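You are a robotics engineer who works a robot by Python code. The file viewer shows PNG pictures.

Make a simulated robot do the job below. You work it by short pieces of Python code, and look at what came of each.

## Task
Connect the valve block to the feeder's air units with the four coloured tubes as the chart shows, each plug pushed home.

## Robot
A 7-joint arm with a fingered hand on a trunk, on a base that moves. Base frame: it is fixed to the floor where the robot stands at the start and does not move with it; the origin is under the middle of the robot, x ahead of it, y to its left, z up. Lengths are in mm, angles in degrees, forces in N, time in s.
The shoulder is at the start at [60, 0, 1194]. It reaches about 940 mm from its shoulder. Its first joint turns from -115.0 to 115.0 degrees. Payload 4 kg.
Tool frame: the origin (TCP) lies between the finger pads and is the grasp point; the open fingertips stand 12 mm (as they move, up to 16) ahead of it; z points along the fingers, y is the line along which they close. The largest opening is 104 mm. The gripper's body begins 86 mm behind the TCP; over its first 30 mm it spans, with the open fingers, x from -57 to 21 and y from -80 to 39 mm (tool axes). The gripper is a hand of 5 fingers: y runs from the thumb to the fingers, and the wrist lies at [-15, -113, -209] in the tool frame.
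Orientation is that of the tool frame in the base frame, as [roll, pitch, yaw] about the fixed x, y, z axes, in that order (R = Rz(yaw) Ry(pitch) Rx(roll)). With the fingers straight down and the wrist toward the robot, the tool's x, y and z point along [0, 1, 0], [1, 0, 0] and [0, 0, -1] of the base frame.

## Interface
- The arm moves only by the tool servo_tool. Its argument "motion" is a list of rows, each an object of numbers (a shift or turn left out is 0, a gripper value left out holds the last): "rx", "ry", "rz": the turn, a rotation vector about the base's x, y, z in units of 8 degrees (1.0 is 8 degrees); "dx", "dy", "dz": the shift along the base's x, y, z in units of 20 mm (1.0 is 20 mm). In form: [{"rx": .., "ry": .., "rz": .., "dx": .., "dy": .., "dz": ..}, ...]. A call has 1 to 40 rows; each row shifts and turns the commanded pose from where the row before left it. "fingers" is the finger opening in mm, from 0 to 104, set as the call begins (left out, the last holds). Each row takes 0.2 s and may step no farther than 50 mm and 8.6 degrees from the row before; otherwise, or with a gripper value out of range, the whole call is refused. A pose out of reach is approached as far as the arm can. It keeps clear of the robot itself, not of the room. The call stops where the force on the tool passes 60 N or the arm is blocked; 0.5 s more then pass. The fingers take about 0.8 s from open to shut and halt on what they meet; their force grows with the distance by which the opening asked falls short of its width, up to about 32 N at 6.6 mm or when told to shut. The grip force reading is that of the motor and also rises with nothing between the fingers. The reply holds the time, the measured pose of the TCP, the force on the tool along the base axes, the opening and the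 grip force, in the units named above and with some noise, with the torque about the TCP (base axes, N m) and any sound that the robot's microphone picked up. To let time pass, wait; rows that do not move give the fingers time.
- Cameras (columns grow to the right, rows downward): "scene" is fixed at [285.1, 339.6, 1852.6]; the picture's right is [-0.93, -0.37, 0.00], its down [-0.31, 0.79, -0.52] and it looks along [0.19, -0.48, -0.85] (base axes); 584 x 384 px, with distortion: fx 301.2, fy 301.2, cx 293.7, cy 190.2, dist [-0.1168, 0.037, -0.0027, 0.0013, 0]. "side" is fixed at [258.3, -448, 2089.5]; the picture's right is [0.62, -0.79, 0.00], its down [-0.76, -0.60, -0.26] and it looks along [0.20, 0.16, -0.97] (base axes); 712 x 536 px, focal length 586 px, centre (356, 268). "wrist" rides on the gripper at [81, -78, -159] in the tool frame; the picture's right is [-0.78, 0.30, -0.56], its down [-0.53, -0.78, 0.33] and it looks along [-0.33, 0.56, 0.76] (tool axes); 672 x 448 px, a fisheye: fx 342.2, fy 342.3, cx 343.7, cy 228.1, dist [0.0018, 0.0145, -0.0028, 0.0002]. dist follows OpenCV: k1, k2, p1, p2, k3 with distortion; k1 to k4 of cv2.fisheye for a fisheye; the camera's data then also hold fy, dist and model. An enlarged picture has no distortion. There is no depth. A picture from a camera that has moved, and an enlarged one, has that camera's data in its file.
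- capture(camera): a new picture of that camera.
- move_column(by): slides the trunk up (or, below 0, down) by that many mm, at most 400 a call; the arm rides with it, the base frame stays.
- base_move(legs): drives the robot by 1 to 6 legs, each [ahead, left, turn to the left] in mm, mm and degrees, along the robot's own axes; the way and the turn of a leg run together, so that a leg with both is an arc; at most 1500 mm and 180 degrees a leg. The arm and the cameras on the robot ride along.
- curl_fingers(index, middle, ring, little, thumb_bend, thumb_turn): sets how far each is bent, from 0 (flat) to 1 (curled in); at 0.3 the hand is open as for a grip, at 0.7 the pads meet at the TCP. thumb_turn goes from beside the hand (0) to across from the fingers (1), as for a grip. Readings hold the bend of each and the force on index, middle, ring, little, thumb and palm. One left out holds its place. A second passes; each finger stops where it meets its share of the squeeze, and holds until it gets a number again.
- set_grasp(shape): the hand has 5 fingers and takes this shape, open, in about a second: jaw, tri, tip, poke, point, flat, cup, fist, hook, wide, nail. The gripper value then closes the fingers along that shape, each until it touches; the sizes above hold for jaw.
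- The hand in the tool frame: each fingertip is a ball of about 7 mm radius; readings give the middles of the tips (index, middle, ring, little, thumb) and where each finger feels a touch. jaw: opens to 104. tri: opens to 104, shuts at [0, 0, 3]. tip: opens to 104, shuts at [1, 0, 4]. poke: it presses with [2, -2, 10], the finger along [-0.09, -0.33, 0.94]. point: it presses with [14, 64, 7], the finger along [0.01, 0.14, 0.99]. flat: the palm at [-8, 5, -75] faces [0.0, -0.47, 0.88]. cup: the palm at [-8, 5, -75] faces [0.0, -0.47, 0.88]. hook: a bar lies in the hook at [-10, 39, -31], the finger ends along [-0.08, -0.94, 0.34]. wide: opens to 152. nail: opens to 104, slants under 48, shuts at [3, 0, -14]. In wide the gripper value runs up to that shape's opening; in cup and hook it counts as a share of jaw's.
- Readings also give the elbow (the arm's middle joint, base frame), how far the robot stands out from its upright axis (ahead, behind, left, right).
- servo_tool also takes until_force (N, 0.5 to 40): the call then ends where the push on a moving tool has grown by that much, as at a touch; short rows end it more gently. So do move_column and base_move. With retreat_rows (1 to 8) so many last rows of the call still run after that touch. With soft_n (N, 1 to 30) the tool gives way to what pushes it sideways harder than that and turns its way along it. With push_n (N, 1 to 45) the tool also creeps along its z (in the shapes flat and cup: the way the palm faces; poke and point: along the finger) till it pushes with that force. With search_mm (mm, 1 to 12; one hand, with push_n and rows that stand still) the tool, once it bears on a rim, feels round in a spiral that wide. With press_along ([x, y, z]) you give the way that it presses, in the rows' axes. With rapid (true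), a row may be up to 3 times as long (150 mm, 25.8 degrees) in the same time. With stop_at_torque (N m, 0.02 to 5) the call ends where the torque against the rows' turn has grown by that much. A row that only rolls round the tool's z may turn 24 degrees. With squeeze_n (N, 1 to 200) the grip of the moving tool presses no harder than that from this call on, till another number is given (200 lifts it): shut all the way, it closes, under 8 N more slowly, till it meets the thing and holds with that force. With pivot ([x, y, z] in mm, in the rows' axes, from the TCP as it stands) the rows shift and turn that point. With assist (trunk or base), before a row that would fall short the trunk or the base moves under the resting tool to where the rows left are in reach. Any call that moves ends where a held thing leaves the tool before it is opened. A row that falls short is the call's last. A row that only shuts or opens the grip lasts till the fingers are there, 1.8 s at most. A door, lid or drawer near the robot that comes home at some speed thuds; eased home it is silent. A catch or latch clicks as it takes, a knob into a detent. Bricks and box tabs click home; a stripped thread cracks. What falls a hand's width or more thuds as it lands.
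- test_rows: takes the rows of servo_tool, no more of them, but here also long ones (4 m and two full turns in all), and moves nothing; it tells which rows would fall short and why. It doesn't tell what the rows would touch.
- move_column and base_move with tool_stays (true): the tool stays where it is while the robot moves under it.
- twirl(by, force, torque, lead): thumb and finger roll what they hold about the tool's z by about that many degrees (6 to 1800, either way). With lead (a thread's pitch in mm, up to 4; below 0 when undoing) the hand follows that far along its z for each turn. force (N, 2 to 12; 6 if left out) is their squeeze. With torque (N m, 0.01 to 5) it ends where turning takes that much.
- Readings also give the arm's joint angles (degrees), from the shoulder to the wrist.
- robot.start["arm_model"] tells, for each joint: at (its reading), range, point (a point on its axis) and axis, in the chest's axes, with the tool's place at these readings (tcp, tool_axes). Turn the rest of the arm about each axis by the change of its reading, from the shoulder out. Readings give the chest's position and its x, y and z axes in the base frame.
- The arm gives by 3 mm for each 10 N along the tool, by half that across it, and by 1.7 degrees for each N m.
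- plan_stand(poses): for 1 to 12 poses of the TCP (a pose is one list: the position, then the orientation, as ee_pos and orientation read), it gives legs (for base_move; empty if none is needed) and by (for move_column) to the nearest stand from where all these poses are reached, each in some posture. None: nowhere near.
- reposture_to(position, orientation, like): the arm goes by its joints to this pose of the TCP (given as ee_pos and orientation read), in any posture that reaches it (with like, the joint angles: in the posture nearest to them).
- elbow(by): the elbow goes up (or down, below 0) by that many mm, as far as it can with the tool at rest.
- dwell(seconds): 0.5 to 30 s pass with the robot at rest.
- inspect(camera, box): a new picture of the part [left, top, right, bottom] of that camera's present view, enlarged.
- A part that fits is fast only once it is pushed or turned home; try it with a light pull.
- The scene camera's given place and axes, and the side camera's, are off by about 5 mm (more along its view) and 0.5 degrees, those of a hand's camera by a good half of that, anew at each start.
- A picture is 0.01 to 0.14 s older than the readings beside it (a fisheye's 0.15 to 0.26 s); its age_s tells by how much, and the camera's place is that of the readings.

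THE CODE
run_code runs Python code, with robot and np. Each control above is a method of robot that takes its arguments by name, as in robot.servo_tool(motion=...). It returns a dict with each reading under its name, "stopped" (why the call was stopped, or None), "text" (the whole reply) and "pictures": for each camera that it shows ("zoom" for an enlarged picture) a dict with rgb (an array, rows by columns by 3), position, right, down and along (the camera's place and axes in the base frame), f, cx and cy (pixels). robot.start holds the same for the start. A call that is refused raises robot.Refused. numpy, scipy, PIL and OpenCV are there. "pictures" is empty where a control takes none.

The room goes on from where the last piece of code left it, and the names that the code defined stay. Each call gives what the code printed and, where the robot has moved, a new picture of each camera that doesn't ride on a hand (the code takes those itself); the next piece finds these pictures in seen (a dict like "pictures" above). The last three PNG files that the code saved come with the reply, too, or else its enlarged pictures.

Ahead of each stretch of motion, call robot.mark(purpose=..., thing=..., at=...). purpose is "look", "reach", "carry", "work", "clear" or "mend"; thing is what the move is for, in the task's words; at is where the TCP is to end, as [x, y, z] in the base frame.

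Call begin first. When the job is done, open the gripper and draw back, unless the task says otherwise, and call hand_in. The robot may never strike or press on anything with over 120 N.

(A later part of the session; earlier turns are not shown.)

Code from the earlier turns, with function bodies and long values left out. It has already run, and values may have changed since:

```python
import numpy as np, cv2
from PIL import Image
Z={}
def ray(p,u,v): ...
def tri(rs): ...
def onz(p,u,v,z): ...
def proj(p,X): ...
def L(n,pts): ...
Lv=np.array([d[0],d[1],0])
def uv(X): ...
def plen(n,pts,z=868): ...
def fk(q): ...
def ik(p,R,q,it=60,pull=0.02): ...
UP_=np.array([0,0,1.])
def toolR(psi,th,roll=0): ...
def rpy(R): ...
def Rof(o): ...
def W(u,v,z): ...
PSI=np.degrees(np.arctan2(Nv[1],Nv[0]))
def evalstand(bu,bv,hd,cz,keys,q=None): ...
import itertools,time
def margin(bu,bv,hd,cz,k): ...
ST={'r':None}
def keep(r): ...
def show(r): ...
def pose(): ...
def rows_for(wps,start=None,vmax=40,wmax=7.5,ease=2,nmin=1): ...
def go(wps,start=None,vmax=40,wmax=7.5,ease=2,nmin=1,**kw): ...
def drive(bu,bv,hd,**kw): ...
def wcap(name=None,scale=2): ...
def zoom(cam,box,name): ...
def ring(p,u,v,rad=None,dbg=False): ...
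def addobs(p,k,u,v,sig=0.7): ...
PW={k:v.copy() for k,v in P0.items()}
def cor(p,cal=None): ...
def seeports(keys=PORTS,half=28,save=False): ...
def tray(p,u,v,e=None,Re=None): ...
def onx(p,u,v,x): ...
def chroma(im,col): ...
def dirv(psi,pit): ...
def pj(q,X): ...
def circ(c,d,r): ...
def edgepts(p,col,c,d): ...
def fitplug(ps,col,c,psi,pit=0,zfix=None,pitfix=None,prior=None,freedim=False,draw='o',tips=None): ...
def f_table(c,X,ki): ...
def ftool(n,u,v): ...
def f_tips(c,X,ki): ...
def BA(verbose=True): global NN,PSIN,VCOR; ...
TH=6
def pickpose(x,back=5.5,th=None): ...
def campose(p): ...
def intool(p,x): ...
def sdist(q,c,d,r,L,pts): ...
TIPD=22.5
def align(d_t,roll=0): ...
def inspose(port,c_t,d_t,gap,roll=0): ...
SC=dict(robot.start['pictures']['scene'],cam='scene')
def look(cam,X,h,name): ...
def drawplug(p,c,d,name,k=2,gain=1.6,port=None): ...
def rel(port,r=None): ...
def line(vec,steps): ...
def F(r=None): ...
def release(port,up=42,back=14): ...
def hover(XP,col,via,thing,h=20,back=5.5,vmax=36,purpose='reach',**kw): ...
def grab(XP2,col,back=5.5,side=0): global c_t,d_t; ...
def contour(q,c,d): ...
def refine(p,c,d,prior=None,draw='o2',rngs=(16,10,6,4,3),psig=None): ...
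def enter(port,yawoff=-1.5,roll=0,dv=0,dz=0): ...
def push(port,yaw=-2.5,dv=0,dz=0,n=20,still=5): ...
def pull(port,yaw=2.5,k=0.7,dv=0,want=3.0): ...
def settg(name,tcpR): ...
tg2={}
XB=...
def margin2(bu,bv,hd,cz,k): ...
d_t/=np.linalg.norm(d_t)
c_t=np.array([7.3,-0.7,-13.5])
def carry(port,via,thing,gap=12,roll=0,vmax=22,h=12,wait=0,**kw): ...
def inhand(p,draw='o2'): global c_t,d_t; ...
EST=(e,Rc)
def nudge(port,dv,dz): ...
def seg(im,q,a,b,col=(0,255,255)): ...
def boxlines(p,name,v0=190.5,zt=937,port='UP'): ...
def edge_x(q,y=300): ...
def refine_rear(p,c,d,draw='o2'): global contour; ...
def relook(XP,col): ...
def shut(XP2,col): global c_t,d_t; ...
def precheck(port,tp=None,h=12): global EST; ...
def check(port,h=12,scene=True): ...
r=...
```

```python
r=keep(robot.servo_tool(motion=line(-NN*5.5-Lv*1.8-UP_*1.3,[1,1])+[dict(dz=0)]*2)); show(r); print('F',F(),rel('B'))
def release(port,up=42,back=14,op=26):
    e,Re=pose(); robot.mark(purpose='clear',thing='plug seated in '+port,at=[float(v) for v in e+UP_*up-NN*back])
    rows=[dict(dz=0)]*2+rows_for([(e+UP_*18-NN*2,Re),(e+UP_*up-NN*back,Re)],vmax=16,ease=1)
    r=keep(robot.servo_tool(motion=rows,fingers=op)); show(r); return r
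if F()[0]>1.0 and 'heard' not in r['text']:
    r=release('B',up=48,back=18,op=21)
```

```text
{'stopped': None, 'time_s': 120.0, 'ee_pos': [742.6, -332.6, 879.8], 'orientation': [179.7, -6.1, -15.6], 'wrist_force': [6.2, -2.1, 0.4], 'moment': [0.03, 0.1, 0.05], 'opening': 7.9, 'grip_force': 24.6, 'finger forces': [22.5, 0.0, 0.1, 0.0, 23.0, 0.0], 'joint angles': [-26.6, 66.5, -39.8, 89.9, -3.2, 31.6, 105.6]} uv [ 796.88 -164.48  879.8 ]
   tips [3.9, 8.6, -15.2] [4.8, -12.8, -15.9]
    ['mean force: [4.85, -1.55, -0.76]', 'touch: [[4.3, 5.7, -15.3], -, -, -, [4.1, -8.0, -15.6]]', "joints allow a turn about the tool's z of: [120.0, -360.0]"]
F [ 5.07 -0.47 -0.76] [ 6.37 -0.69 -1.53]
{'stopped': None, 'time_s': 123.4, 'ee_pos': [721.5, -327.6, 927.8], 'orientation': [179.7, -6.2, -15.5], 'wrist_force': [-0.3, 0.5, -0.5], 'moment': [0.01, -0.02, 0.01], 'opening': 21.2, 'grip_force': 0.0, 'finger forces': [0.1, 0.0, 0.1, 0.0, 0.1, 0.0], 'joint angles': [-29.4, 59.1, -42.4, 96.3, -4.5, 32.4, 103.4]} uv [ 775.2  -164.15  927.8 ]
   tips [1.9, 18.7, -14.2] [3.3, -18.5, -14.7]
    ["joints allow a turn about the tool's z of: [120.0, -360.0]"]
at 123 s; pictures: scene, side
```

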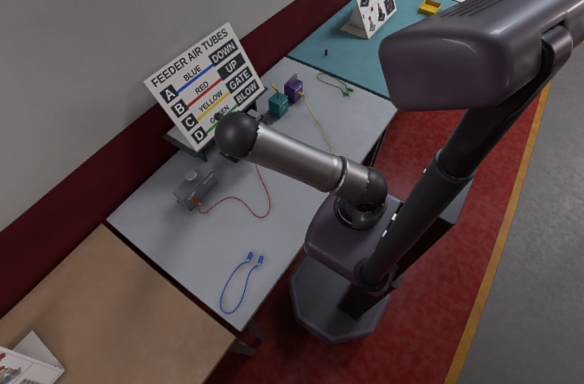

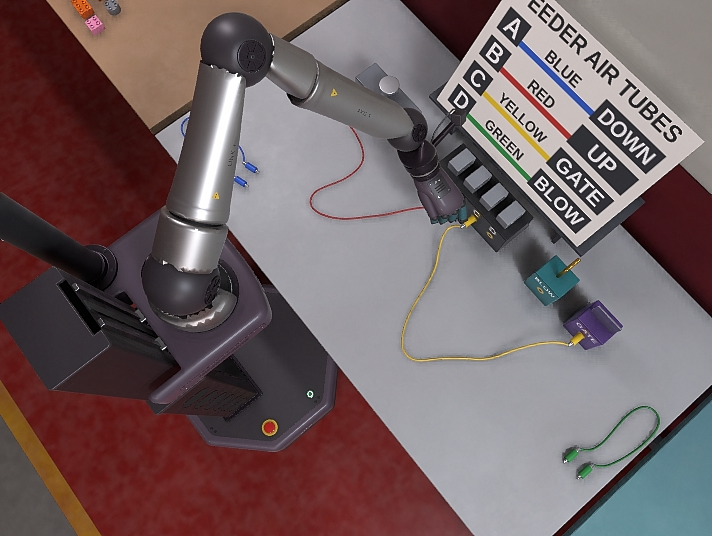

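```python
for bu,bv,cz in itertools.product([40,100,150,200],[100,170,240,310],[1195]):
    ms=[margin2(bu,bv,PSI,cz,k) for k in ['b1','b2','DOWN','A']]; print(bu,bv,cz,[round(m[0]) for m in ms],ms[0][1].round(0),'leg',round(np.hypot(445-bu,375-bv)))
print(robot.plan_stand(poses=[list(map(float,np.r_[tg2[k][0],rpy(tg2[k][1])])) for k in ['b1','b2','DOWN','A']])['text'])
pa=zoom('scene',[200,270,320,384],'ca')
```

```text
40 100 1195 [7, 10, 18, 17] [-40.  76. -37.  71.  31.  82. 165.] leg 490
40 170 1195 [13, 16, 22, -1] [-34.  75. -37.  76.  28.  78. 159.] leg 454
40 240 1195 [20, 23, 20, -220] [-28.  75. -39.  78.  25.  74. 152.] leg 427
40 310 1195 [26, 29, 9, -496] [-21.  75. -40.  78.  23.  72. 146.] leg 410
100 100 1195 [9, 11, 50, 49] [-46.  72. -38.  85.  34.  75. 163.] leg 441
100 170 1195 [16, 18, 51, 43] [-40.  71. -38.  90.  30.  70. 156.] leg 401
100 240 1195 [22, 25, 50, 32] [-33.  71. -39.  92.  27.  66. 150.] leg 370
100 310 1195 [29, 32, 46, 8] [-25.  72. -41.  92.  25.  63. 143.] leg 351
150 100 1195 [11, 13, 65, 65] [-51.  69. -37.  96.  36.  70. 161.] leg 403
150 170 1195 [17, 20, 67, 60] [-44.  68. -37. 100.  32.  64. 155.] leg 359
150 240 1195 [24, 27, 66, 52] [-36.  68. -39. 102.  29.  60. 148.] leg 324
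150 310 1195 [31, 35, 63, 40] [-28.  69. -41. 102.  26.  57. 141.] leg 302
200 100 1195 [12, 13, 71, 72] [-56.  66. -36. 105.  38.  65. 160.] leg 368
200 170 1195 [19, 21, 70, 74] [-47.  65. -36. 110.  34.  59. 153.] leg 319
200 240 1195 [26, 29, 71, 67] [-39.  66. -38. 112.  31.  54. 146.] leg 280
200 310 1195 [34, 33, 74, 56] [-29.  67. -40. 112.  28.  50. 138.] leg 253
legs: []
by: 0.0
at 123 s; pictures: scene, side, ca.png
```

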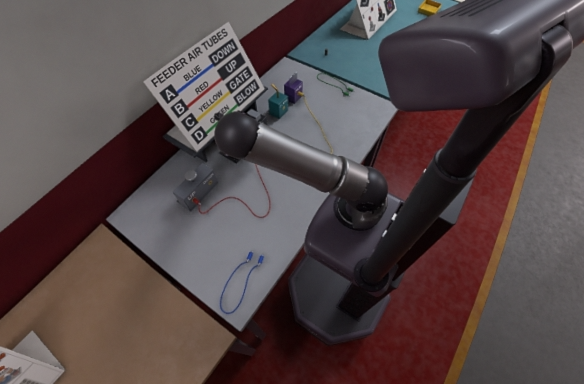

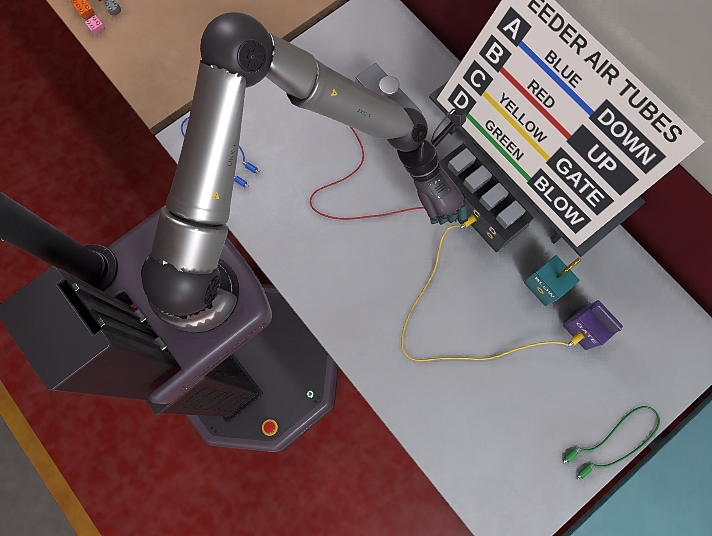

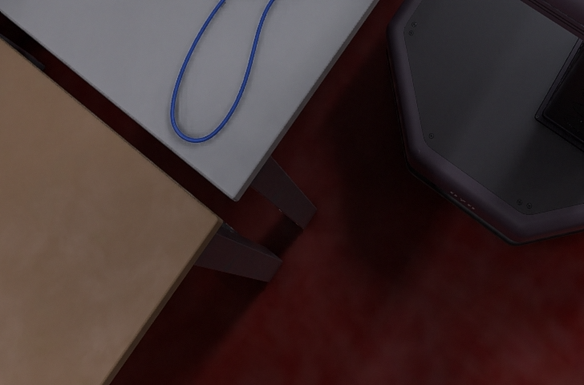

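```python
print('leg',uv(onz(cor(Z['ca']),310,216,0)))
rs=[]
for a,b in [((392,105),(207.2,-87.1)),((480,137),(127.5,-85.3)),((503,48),(104.1,-237.3))]:
    o,d=ray(cor(SC),*a); rs.append((o-np.r_[b,0],d))
X,er=tri(rs); print('head corner rel base',uv(X),er,'scene cam',uv(SC['position']))
tcp,Rp=pickpose(XB[0],6)
rows=rows_for([(W(660,30,945),toolR(-50,TH)),(tcp+UP_*20,Rp),(tcp,Rp)],vmax=36,ease=3); print(robot.test_rows(motion=rows)['text'])
```

```text
leg [433.97 370.92   0.  ]
head corner rel base [  26.06  220.73 1666.14] [2.4203131779067726, 2.283760347212119, 1.3033028301231229] scene cam [ 205.08  393.13 1852.6 ]
every row is in reach
fingertips at the last pose, as now bent (base frame): [[538.0, 87.0, 858.0], [559.0, 102.0, 890.0], [561.0, 119.0, 897.0], [561.0, 131.0, 902.0], [574.0, 88.0, 859.0]]
at 123 s; pictures: scene, side
```

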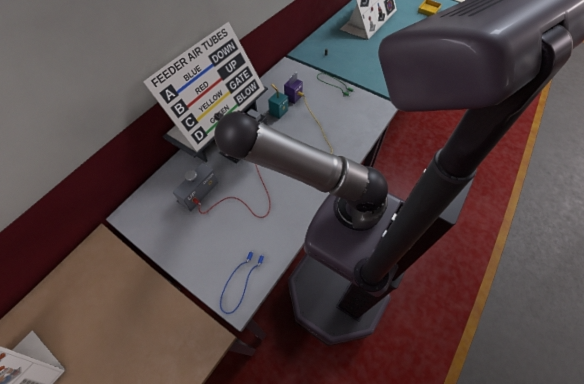

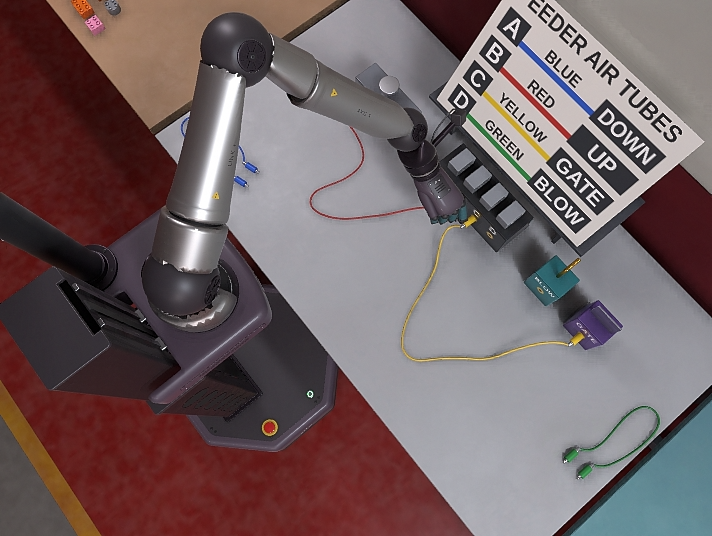

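```python
m=margin2(222,-45,PSI,1195,'b1'); print(m)
pb=look('side',(XB[0][:3]+XB[1][:3])/2,24,'sa')
XP2=hover(XB[0],'b',[(W(670,10,945),toolR(-48,TH))],'blue tube, first plug',back=6,vmax=34)
p=zoom('wrist',[260,185,430,355],'wq')
x2=fitplug([p],'b',XB[1][:3],XB[1][3],zfix=858,pitfix=(0,.1),draw='o2'); print(uv(x2[:3]),x2[3:],intool(p,x2))
pa=look('scene',PW['B']-NN*20,12,'ca'); drawplug(pa,PW['B']-NN*13,NN,'o3',port=PW['B']); Image.open('o1.png').save('o1.png'); Image.open('o2.png').save('o2.png')
print(ST['r']['elbow'])
```

```text
(np.float64(-0.24359022983825657), array([-74.35,  73.28, -43.62,  91.48,  52.73,  80.62, 172.  ]))
{'stopped': None, 'time_s': 127.4, 'ee_pos': [557.3, 89.2, 865.2], 'orientation': [-180.0, -6.0, -85.9], 'wrist_force': [-0.5, -0.2, 0.3], 'moment': [0.0, 0.0, 0.01], 'opening': 21.2, 'grip_force': 0.1, 'finger forces': [0.0, 0.0, 0.1, 0.1, 0.1, 0.1], 'joint angles': [-73.6, 69.4, -43.4, 93.4, 49.5, 80.7, 172.5]} uv [524.91 207.38 865.2 ]
   tips [1.9, 18.7, -14.2] [3.3, -18.5, -14.7]
    ["joints allow a turn about the tool's z of: [10.0, -130.0]"]
plug [527.36 200.47 858.01] [-85.99  -0.01   6.95  25.73] (array([6.41, 1.08, 7.56]), array([0.99, 0.  , 0.11]), (np.float64(0.1), np.float64(6.2)))
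[488.69 188.89 858.01] [-86.28  -0.     6.89  25.8 ] (array([ 6.53, 41.45,  7.44]), array([0.99, 0.01, 0.11]), (np.float64(0.4), np.float64(6.2)))
[424.4, 185.4, 1317.8]
at 127 s; pictures: scene, side, o3.png, o1.png, o2.png
```

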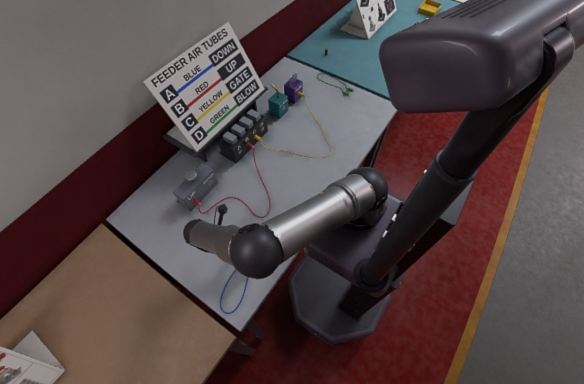

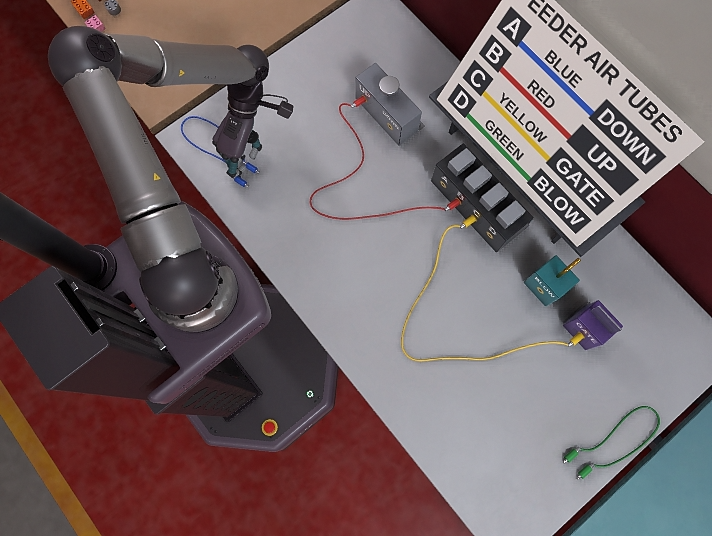

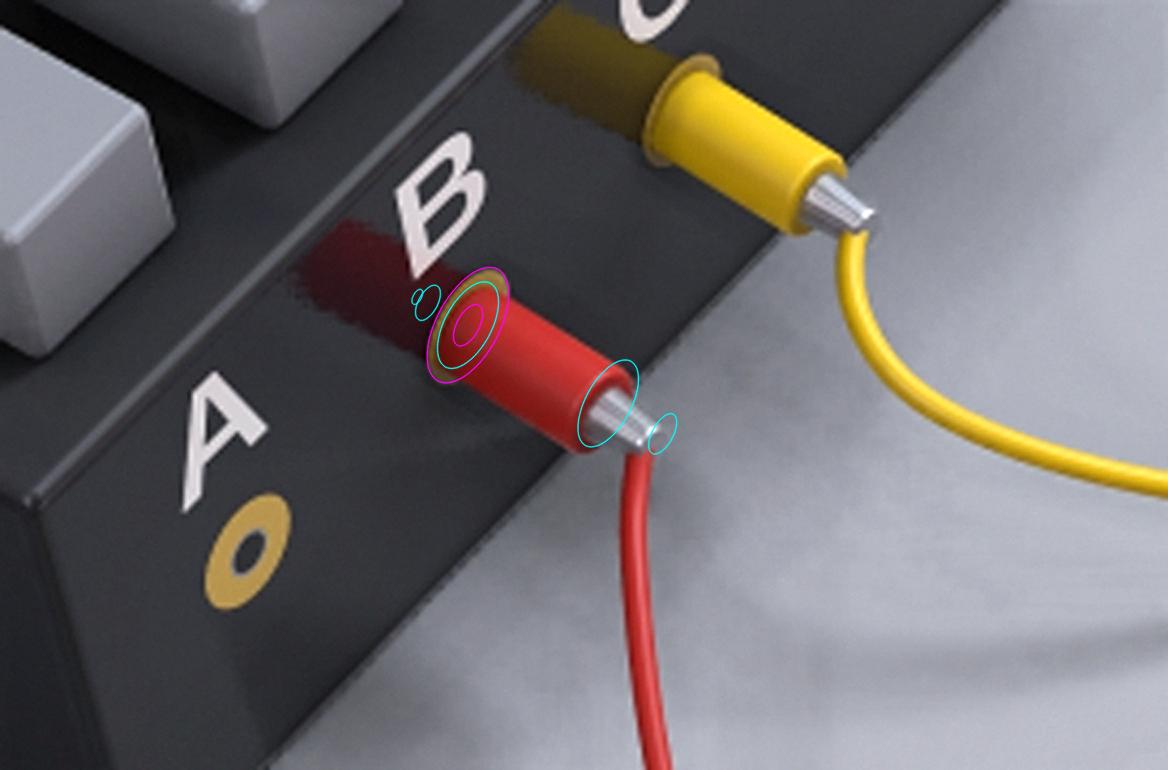

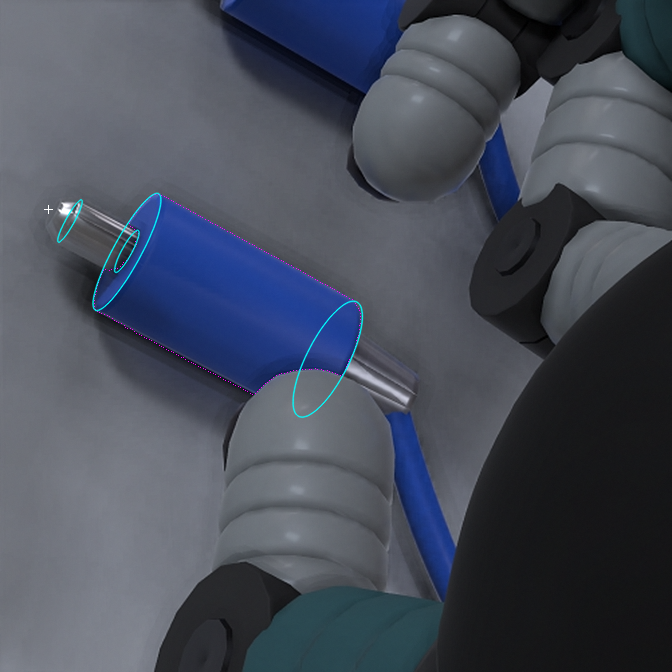

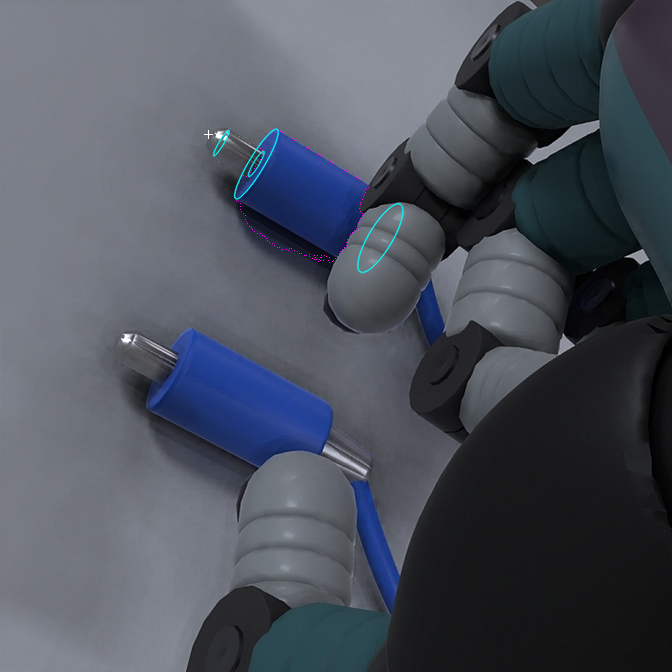

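```python
def grabslant(XP2,col,back=6,o1=-4.2,o2=-7.5):
    ec,Rc=campose(Z['wp']); tcp,Rp=pickpose(XP2,back); y=Rp[:,1]
    rows=rows_for([(tcp+UP_*12+y*o1,Rp),(tcp+UP_*5+y*(o1-0.4),Rp)],start=(ec,Rc),vmax=4,ease=0)+line(y*(o2-o1+0.4)-UP_*3.5,[1,1])+line(-UP_*7,[1,1,1])
    r=keep(robot.servo_tool(motion=rows,until_force=2.5)); show(r); p=zoom('wrist',[295,200,430,335],'wq'); print('ec',campose(p)[0],'planned',tcp+y*o2); return r
r=grabslant(XP2,'b')
```

```text
{'stopped': "stopped in row 10: the force on the tool changed by as much as was asked; the commanded pose now lies on the row's line, as far along as the tool got", 'time_s': 130.0, 'ee_pos': [561.1, 89.3, 843.1], 'orientation': [179.8, -5.7, -86.5], 'wrist_force': [0.3, 0.5, 0.1], 'moment': [0.06, -0.01, -0.02], 'opening': 22.1, 'grip_force': 0.1, 'finger forces': [0.1, 0.0, 0.0, 0.0, 0.2, 0.1], 'joint angles': [-71.8, 72.2, -41.6, 91.3, 50.8, 79.4, 172.3]} uv [528.6 208.3 843.1]
   tips [1.9, 18.7, -14.2] [2.8, -18.7, -14.8]
    ["joints allow a turn about the tool's z of: [10.0, -140.0]", "stopped in row 10: the force on the tool changed by as much as was asked; the commanded pose now lies on the row's line, as far along as the tool got"]
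ec [561.68  89.36 842.33] planned [564.69  89.47 844.11]
at 130 s; pictures: scene, side, wq.png
```

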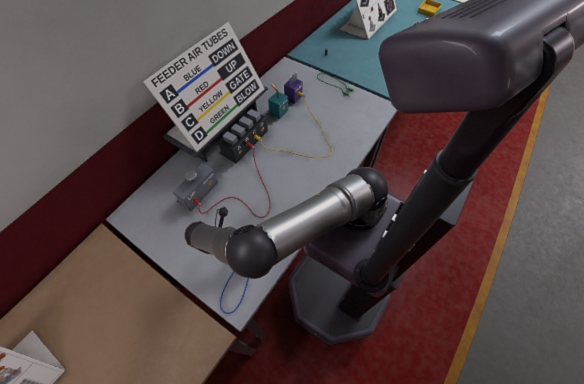

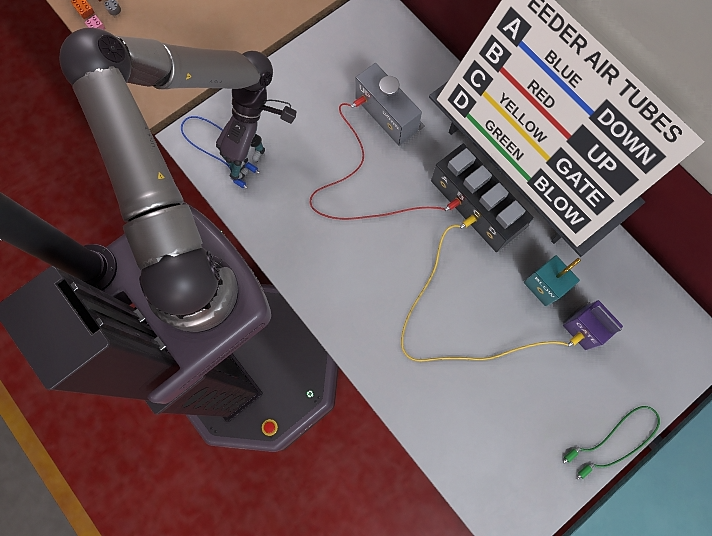

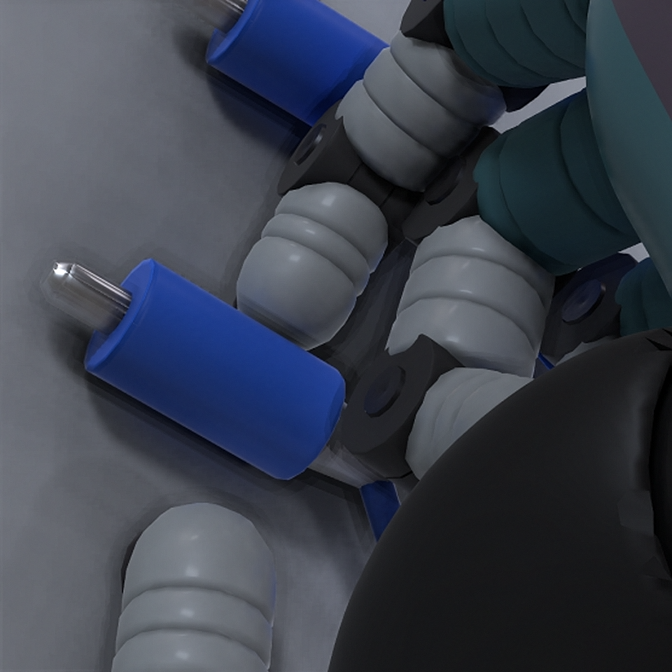

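```python
ok=shut(XP2,'b')
```

```text
{'stopped': None, 'time_s': 131.8, 'ee_pos': [560.4, 88.8, 841.7], 'orientation': [179.7, -5.6, -86.5], 'wrist_force': [-0.7, 1.0, 4.7], 'moment': [0.0, 0.02, 0.01], 'opening': 10.3, 'grip_force': 5.2, 'finger forces': [7.3, 0.0, 0.0, 0.0, 5.1, 0.0], 'joint angles': [-71.7, 72.4, -41.5, 91.1, 50.8, 79.5, 172.4]} uv [528.02 207.66 841.7 ]
   tips [3.6, 10.6, -13.7] [3.6, -13.3, -15.6]
    ['touch: [[4.1, 7.6, -12.3], -, -, -, [3.3, -8.5, -15.6]]', "joints allow a turn about the tool's z of: [10.0, -140.0]"]
by colour [  9.86  -1.25 -15.31] (np.float64(-3.1), np.float64(5.6)) ec z 842.5069875382814
in hand [  9.18  -0.72 -14.07] (np.float64(-3.2), np.float64(4.6)) raw pinch depth -16.8 used -14.6
at 132 s; pictures: scene, side, wg.png, o2.png
```

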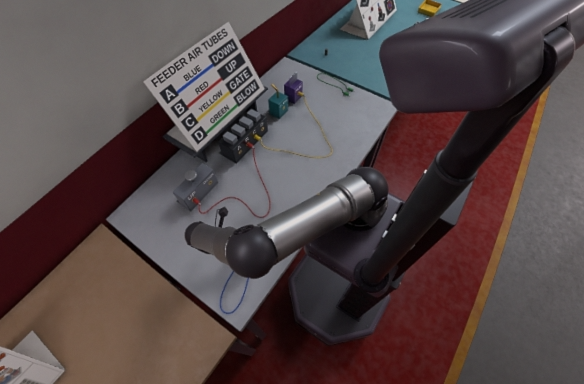

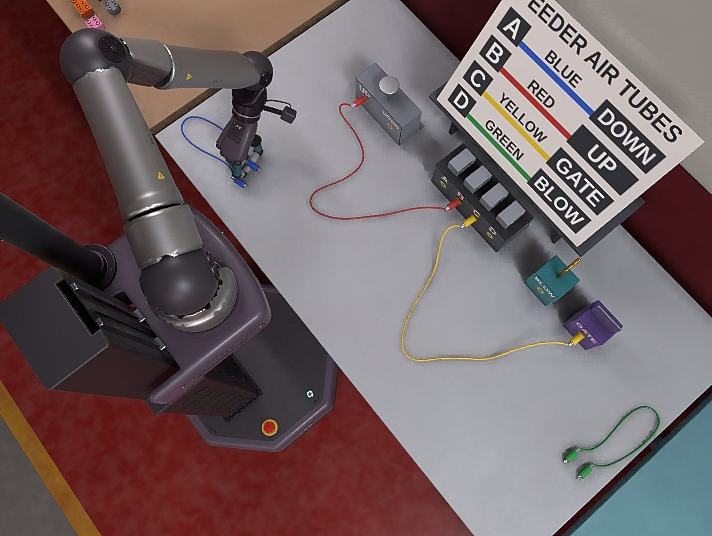

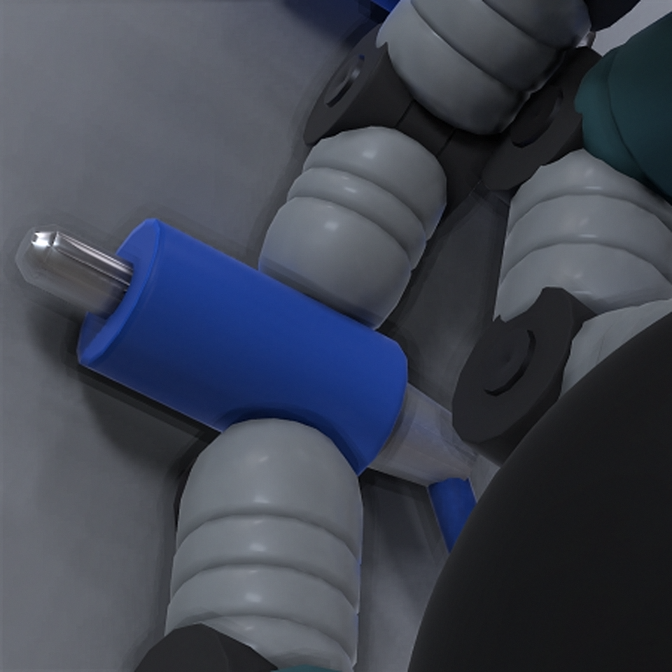

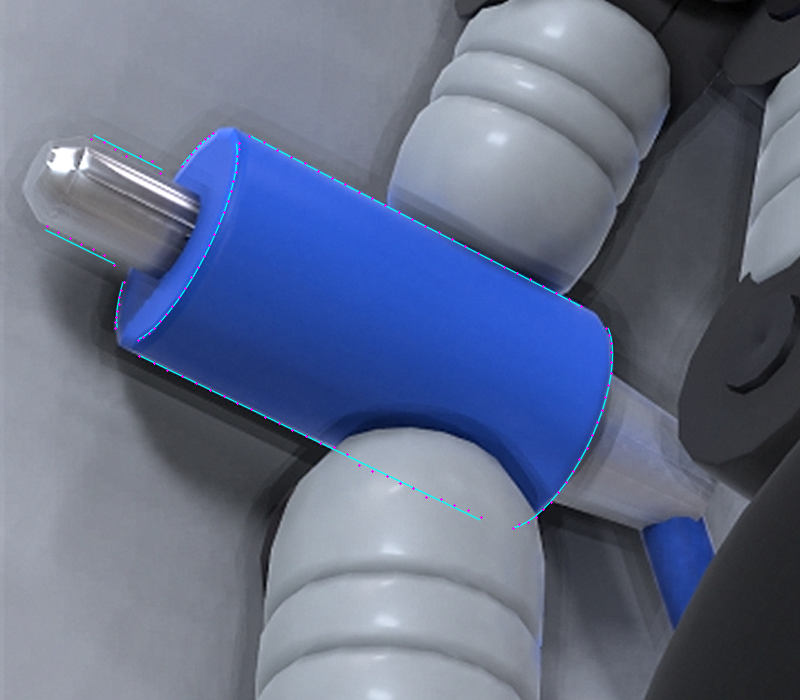

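```python
def carry(port,via,thing,gap=14,roll=0,vmax=22,h=12,wait=0,**kw):
    ec,Rc=campose(Z['wg']); e=(ec+pose()[0])/2-UP_*1.5
    tp,Rt=inspose(PW[port],c_t,d_t,gap,roll)
    robot.mark(purpose='carry',thing=thing,at=[float(v) for v in inspose(PW[port],c_t,d_t,-9.5,roll)[0]])
    rows=[dict(dz=0)]*wait+rows_for([(e+UP_*18,Rc)]+via+[(tp,Rt)],start=(e,Rc),vmax=vmax,ease=3); t=robot.test_rows(motion=rows)['text']; print(len(rows),'rows')
    if not t.startswith('every row'): print(t); return None
    r=keep(robot.servo_tool(motion=rows,**kw)); show(r)
    if r['stopped'] is None: precheck(port,tp,h)
    return r
r=carry('DOWN',[(W(600,165,905),toolR(-62,TH)),(W(722,80,905),toolR(-24,TH))],'blue tube, first plug to DOWN',vmax=28)
```

```text
15 rows
{'stopped': None, 'time_s': 135.3, 'ee_pos': [772.3, -101.9, 880.2], 'orientation': [179.5, -4.5, -15.8], 'wrist_force': [0.5, -0.2, 0.3], 'moment': [-0.01, 0.02, -0.01], 'opening': 9.4, 'grip_force': 4.6, 'finger forces': [4.3, 0.0, 0.0, 0.1, 4.3, 0.1], 'joint angles': [-54.8, 73.2, -47.8, 81.3, 14.8, 54.5, 113.0]} uv [776.09  67.19 880.2 ]
   tips [3.6, 10.6, -13.7] [3.1, -13.0, -14.5]
    ['touch: [[3.5, 6.0, -14.3], -, -, -, [2.4, -8.4, -14.4]]', "joints allow a turn about the tool's z of: [90.0, -360.0]"]
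in hand [  8.86  -0.41 -12.91] (np.float64(-2.5), np.float64(6.0)) raw pinch depth -15.4 used -13.5
  tip rel [-13.77   0.37  -2.4 ]
  tip rel [-15.03  -0.01  -2.19]
  tip rel [-14.26  -0.41  -1.72]
  tip rel [-14.37   0.06  -2.18]
  heading err -0.6427194504618061 pitch -1.3744138761681624
at 135 s; pictures: scene, side, ca.png, o2.png, o1.png
```

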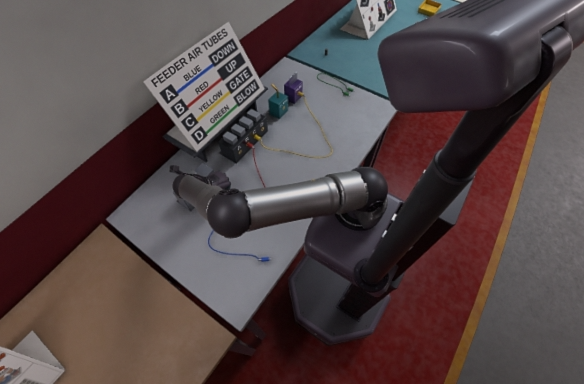

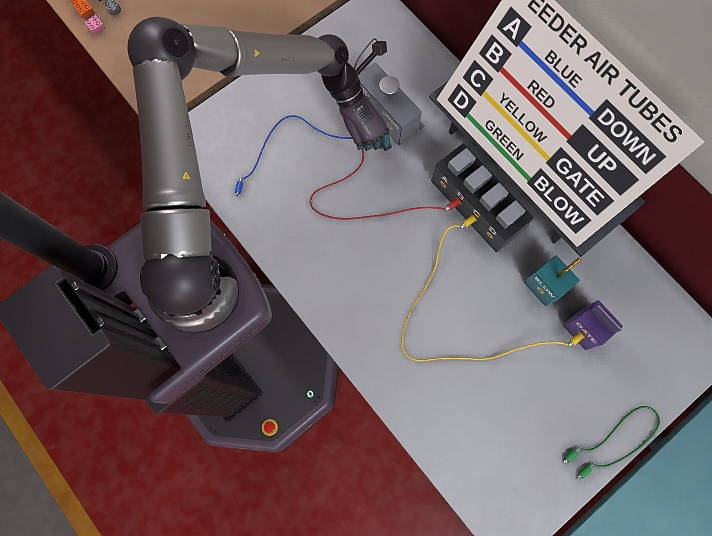

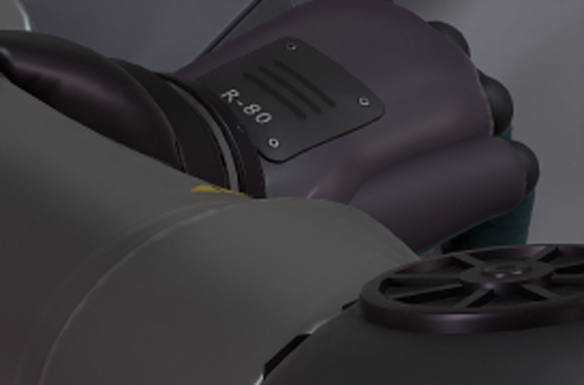

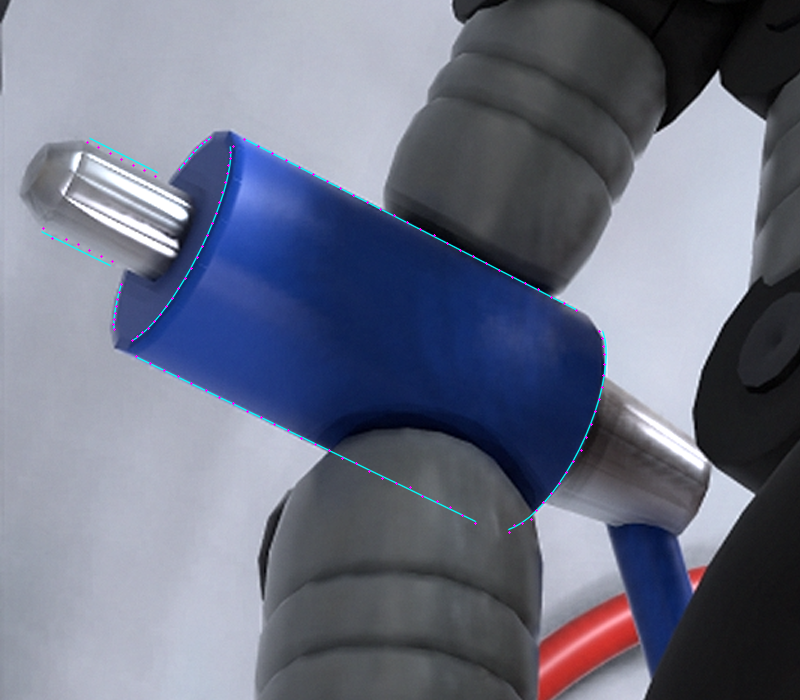

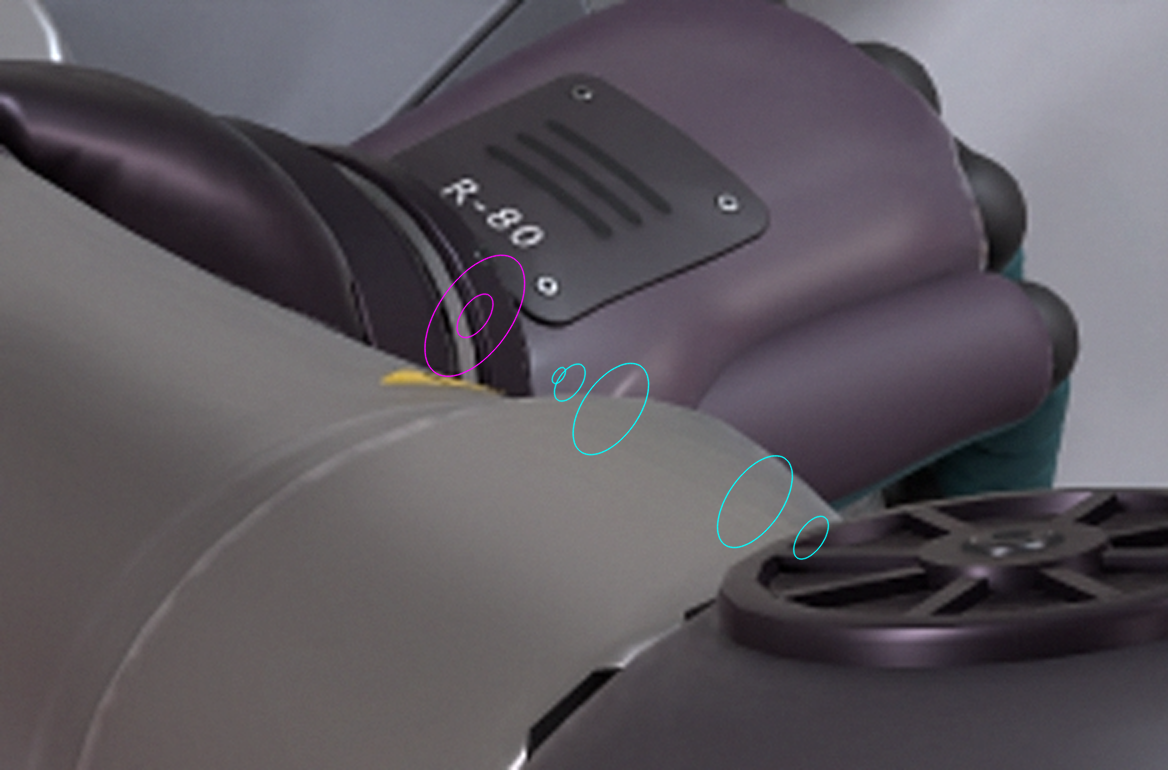

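```python
r=enter('DOWN',dz=-0.6)
```

```text
{'stopped': "stopped in row 8: the force on the tool changed by as much as was asked; the commanded pose now lies on the row's line, as far along as the tool got", 'time_s': 137.4, 'ee_pos': [788.2, -104.6, 883.7], 'orientation': [-179.9, -6.3, -16.5], 'wrist_force': [-0.5, -0.9, -0.7], 'moment': [-0.02, -0.02, -0.02], 'opening': 9.0, 'grip_force': 4.8, 'finger forces': [4.8, 0.0, 0.0, 0.0, 4.4, 0.0], 'joint angles': [-53.6, 73.9, -48.2, 78.9, 15.1, 54.8, 113.9]} uv [792.2   67.99 883.7 ]
   tips [3.6, 10.6, -13.7] [4.2, -14.6, -14.8]
    ['touch: [[4.2, 5.8, -13.1], -, -, -, [3.1, -8.0, -13.1]]', "joints allow a turn about the tool's z of: [90.0, -360.0]", "stopped in row 8: the force on the tool changed by as much as was asked; the commanded pose now lies on the row's line, as far along as the tool got"]
tip rel [0.68 0.4  2.21] F [-0.29 -0.99 -0.7 ]
tip rel (cam) [1.55 0.4  0.79]
at 137 s; pictures: scene, side, ca.png, o1.png, o2.png
```

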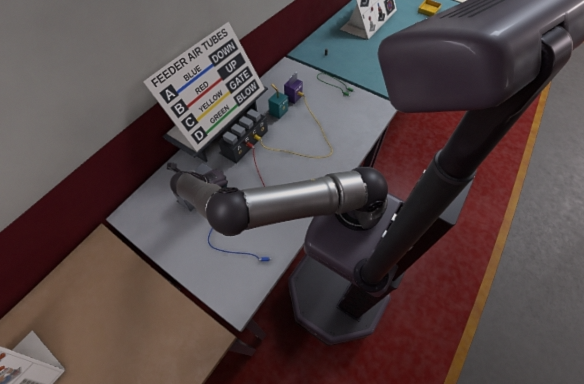

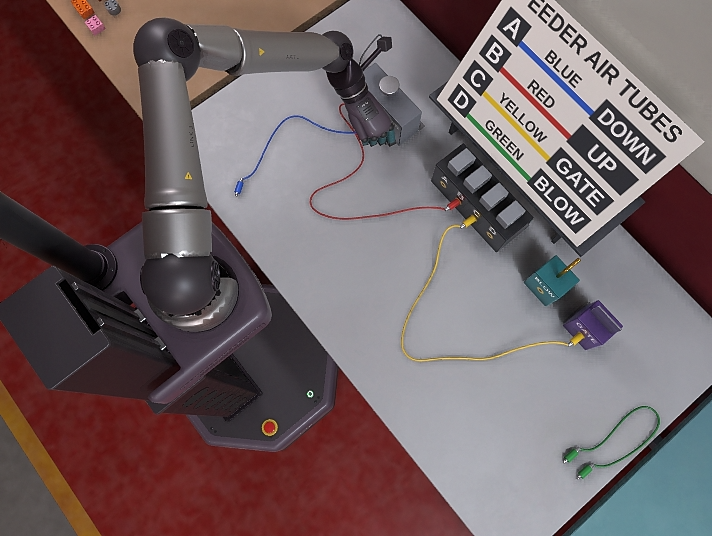

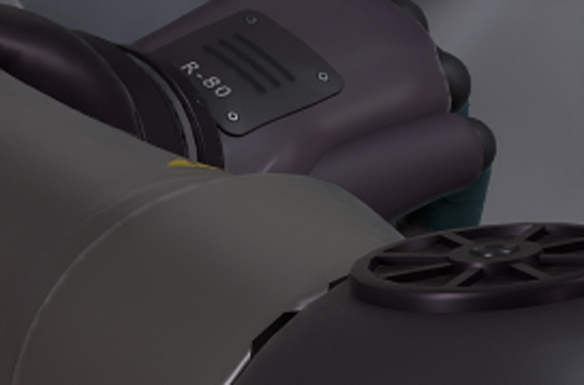

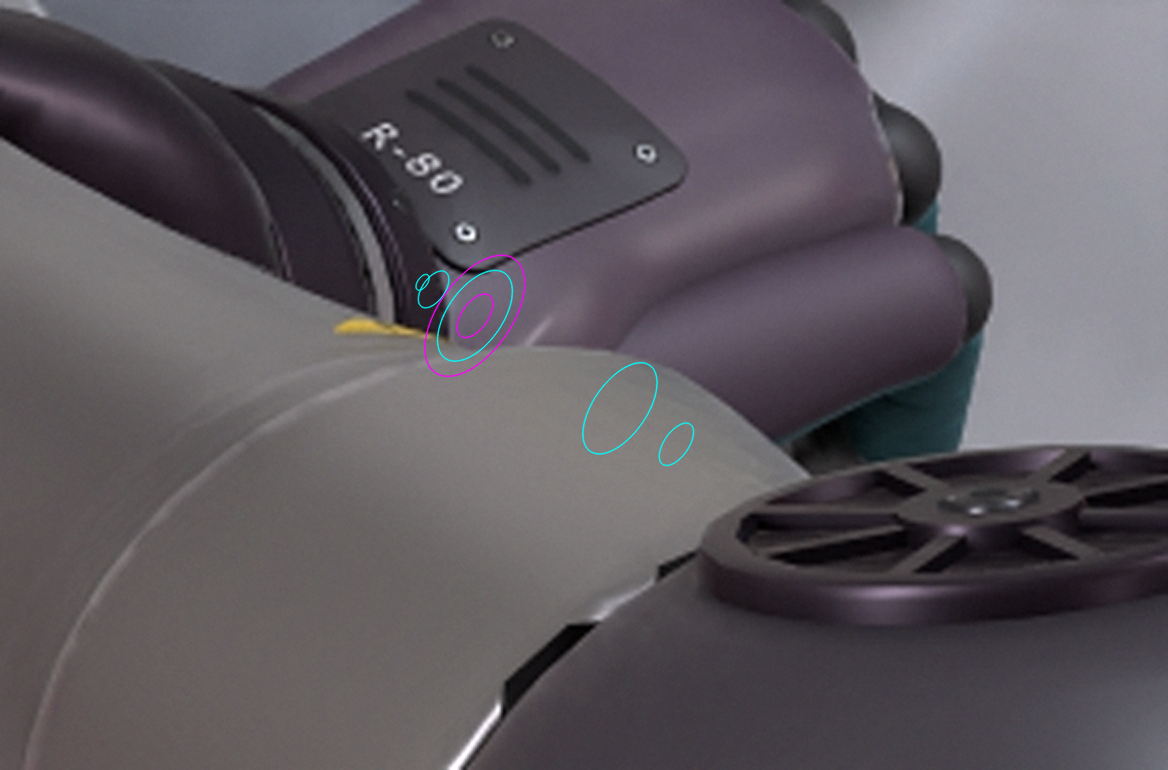

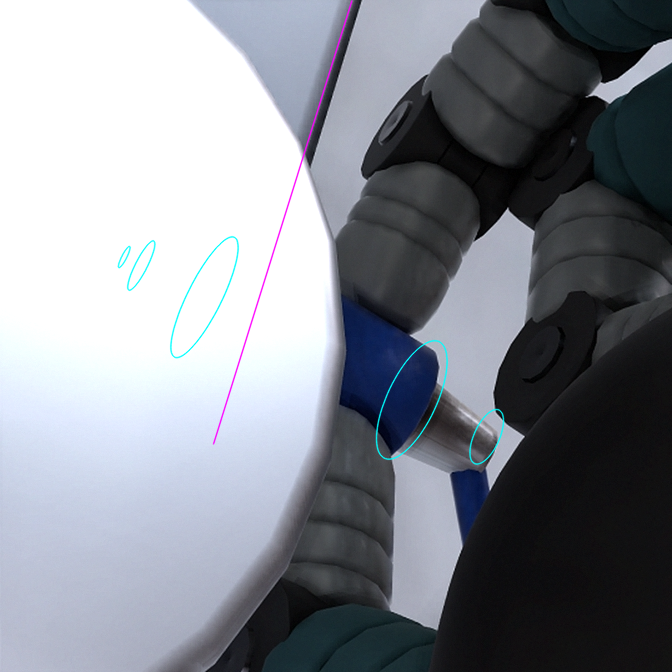

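```python
def pull(port,yaw=2.5,k=0.7,dv=0,want=3.5):
    f=uv(np.array(ST['r']['wrist_force'])); fm=F(); d=(-f[0]+want)*k
    rows=line(-NN*d+Lv*(dv+0.5*fm[1])+UP_*0.4*fm[2],[1,1.3,1.3,1])
    for q in rows: q['rz']=yaw/8/4
    r=keep(robot.servo_tool(motion=rows+[dict(dz=0)]*2)); show(r); print('back',d,'F',F(),'tip rel',rel(port)); return r
r=push('DOWN',yaw=-2,dv=-2.2,dz=-1.2)
if 'snap' in r['text']: r=pull('DOWN',yaw=2.5,k=0.7,dv=0.8)
```

```text
{'stopped': None, 'time_s': 139.2, 'ee_pos': [797.5, -108.6, 880.8], 'orientation': [-179.9, -6.3, -18.9], 'wrist_force': [-14.9, 1.4, 1.9], 'moment': [-0.04, -0.25, -0.04], 'opening': 7.7, 'grip_force': 25.2, 'finger forces': [24.0, 0.1, 0.1, 0.1, 21.0, 0.0], 'joint angles': [-51.5, 75.4, -48.3, 75.0, 15.6, 57.8, 115.2]} uv [802.14  66.09 880.8 ]
   tips [4.5, 10.4, -13.5] [0.1, -11.2, -16.0]
    ['mean force: [-11.62, 1.17, 0.85]', 'touch: [[2.6, 7.9, -13.0], -, -, -, [0.6, -6.3, -15.5]]', "joints allow a turn about the tool's z of: [80.0, -360.0]", 'heard: snap']
tip rel [10.56 -2.75 -0.69] F [-11.6   -1.37   0.85]
tip rel (cam) [11.26 -2.37  0.7 ]
{'stopped': None, 'time_s': 140.5, 'ee_pos': [794.9, -107.3, 880.6], 'orientation': [-179.7, -6.1, -16.5], 'wrist_force': [3.1, -1.7, -0.2], 'moment': [0.01, 0.05, -0.01], 'opening': 7.4, 'grip_force': 24.6, 'finger forces': [22.9, 0.0, 0.0, 0.0, 21.0, 0.0], 'joint angles': [-52.7, 74.2, -48.1, 77.9, 15.1, 54.9, 113.6]} uv [799.32  66.8  880.6 ]
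   tips [4.5, 10.4, -13.5] [4.1, -12.2, -15.8]
    ['mean force: [2.78, -2.0, -0.76]', 'touch: [[3.9, 4.9, -13.8], -, -, -, [4.1, -6.6, -14.1]]', "joints allow a turn about the tool's z of: [90.0, -360.0]"]
back 12.845679420862563 F [ 3.15 -1.35 -0.76] tip rel [ 7.85 -0.83 -0.99]
at 141 s; pictures: scene, side, ca.png, o1.png, o2.png
```

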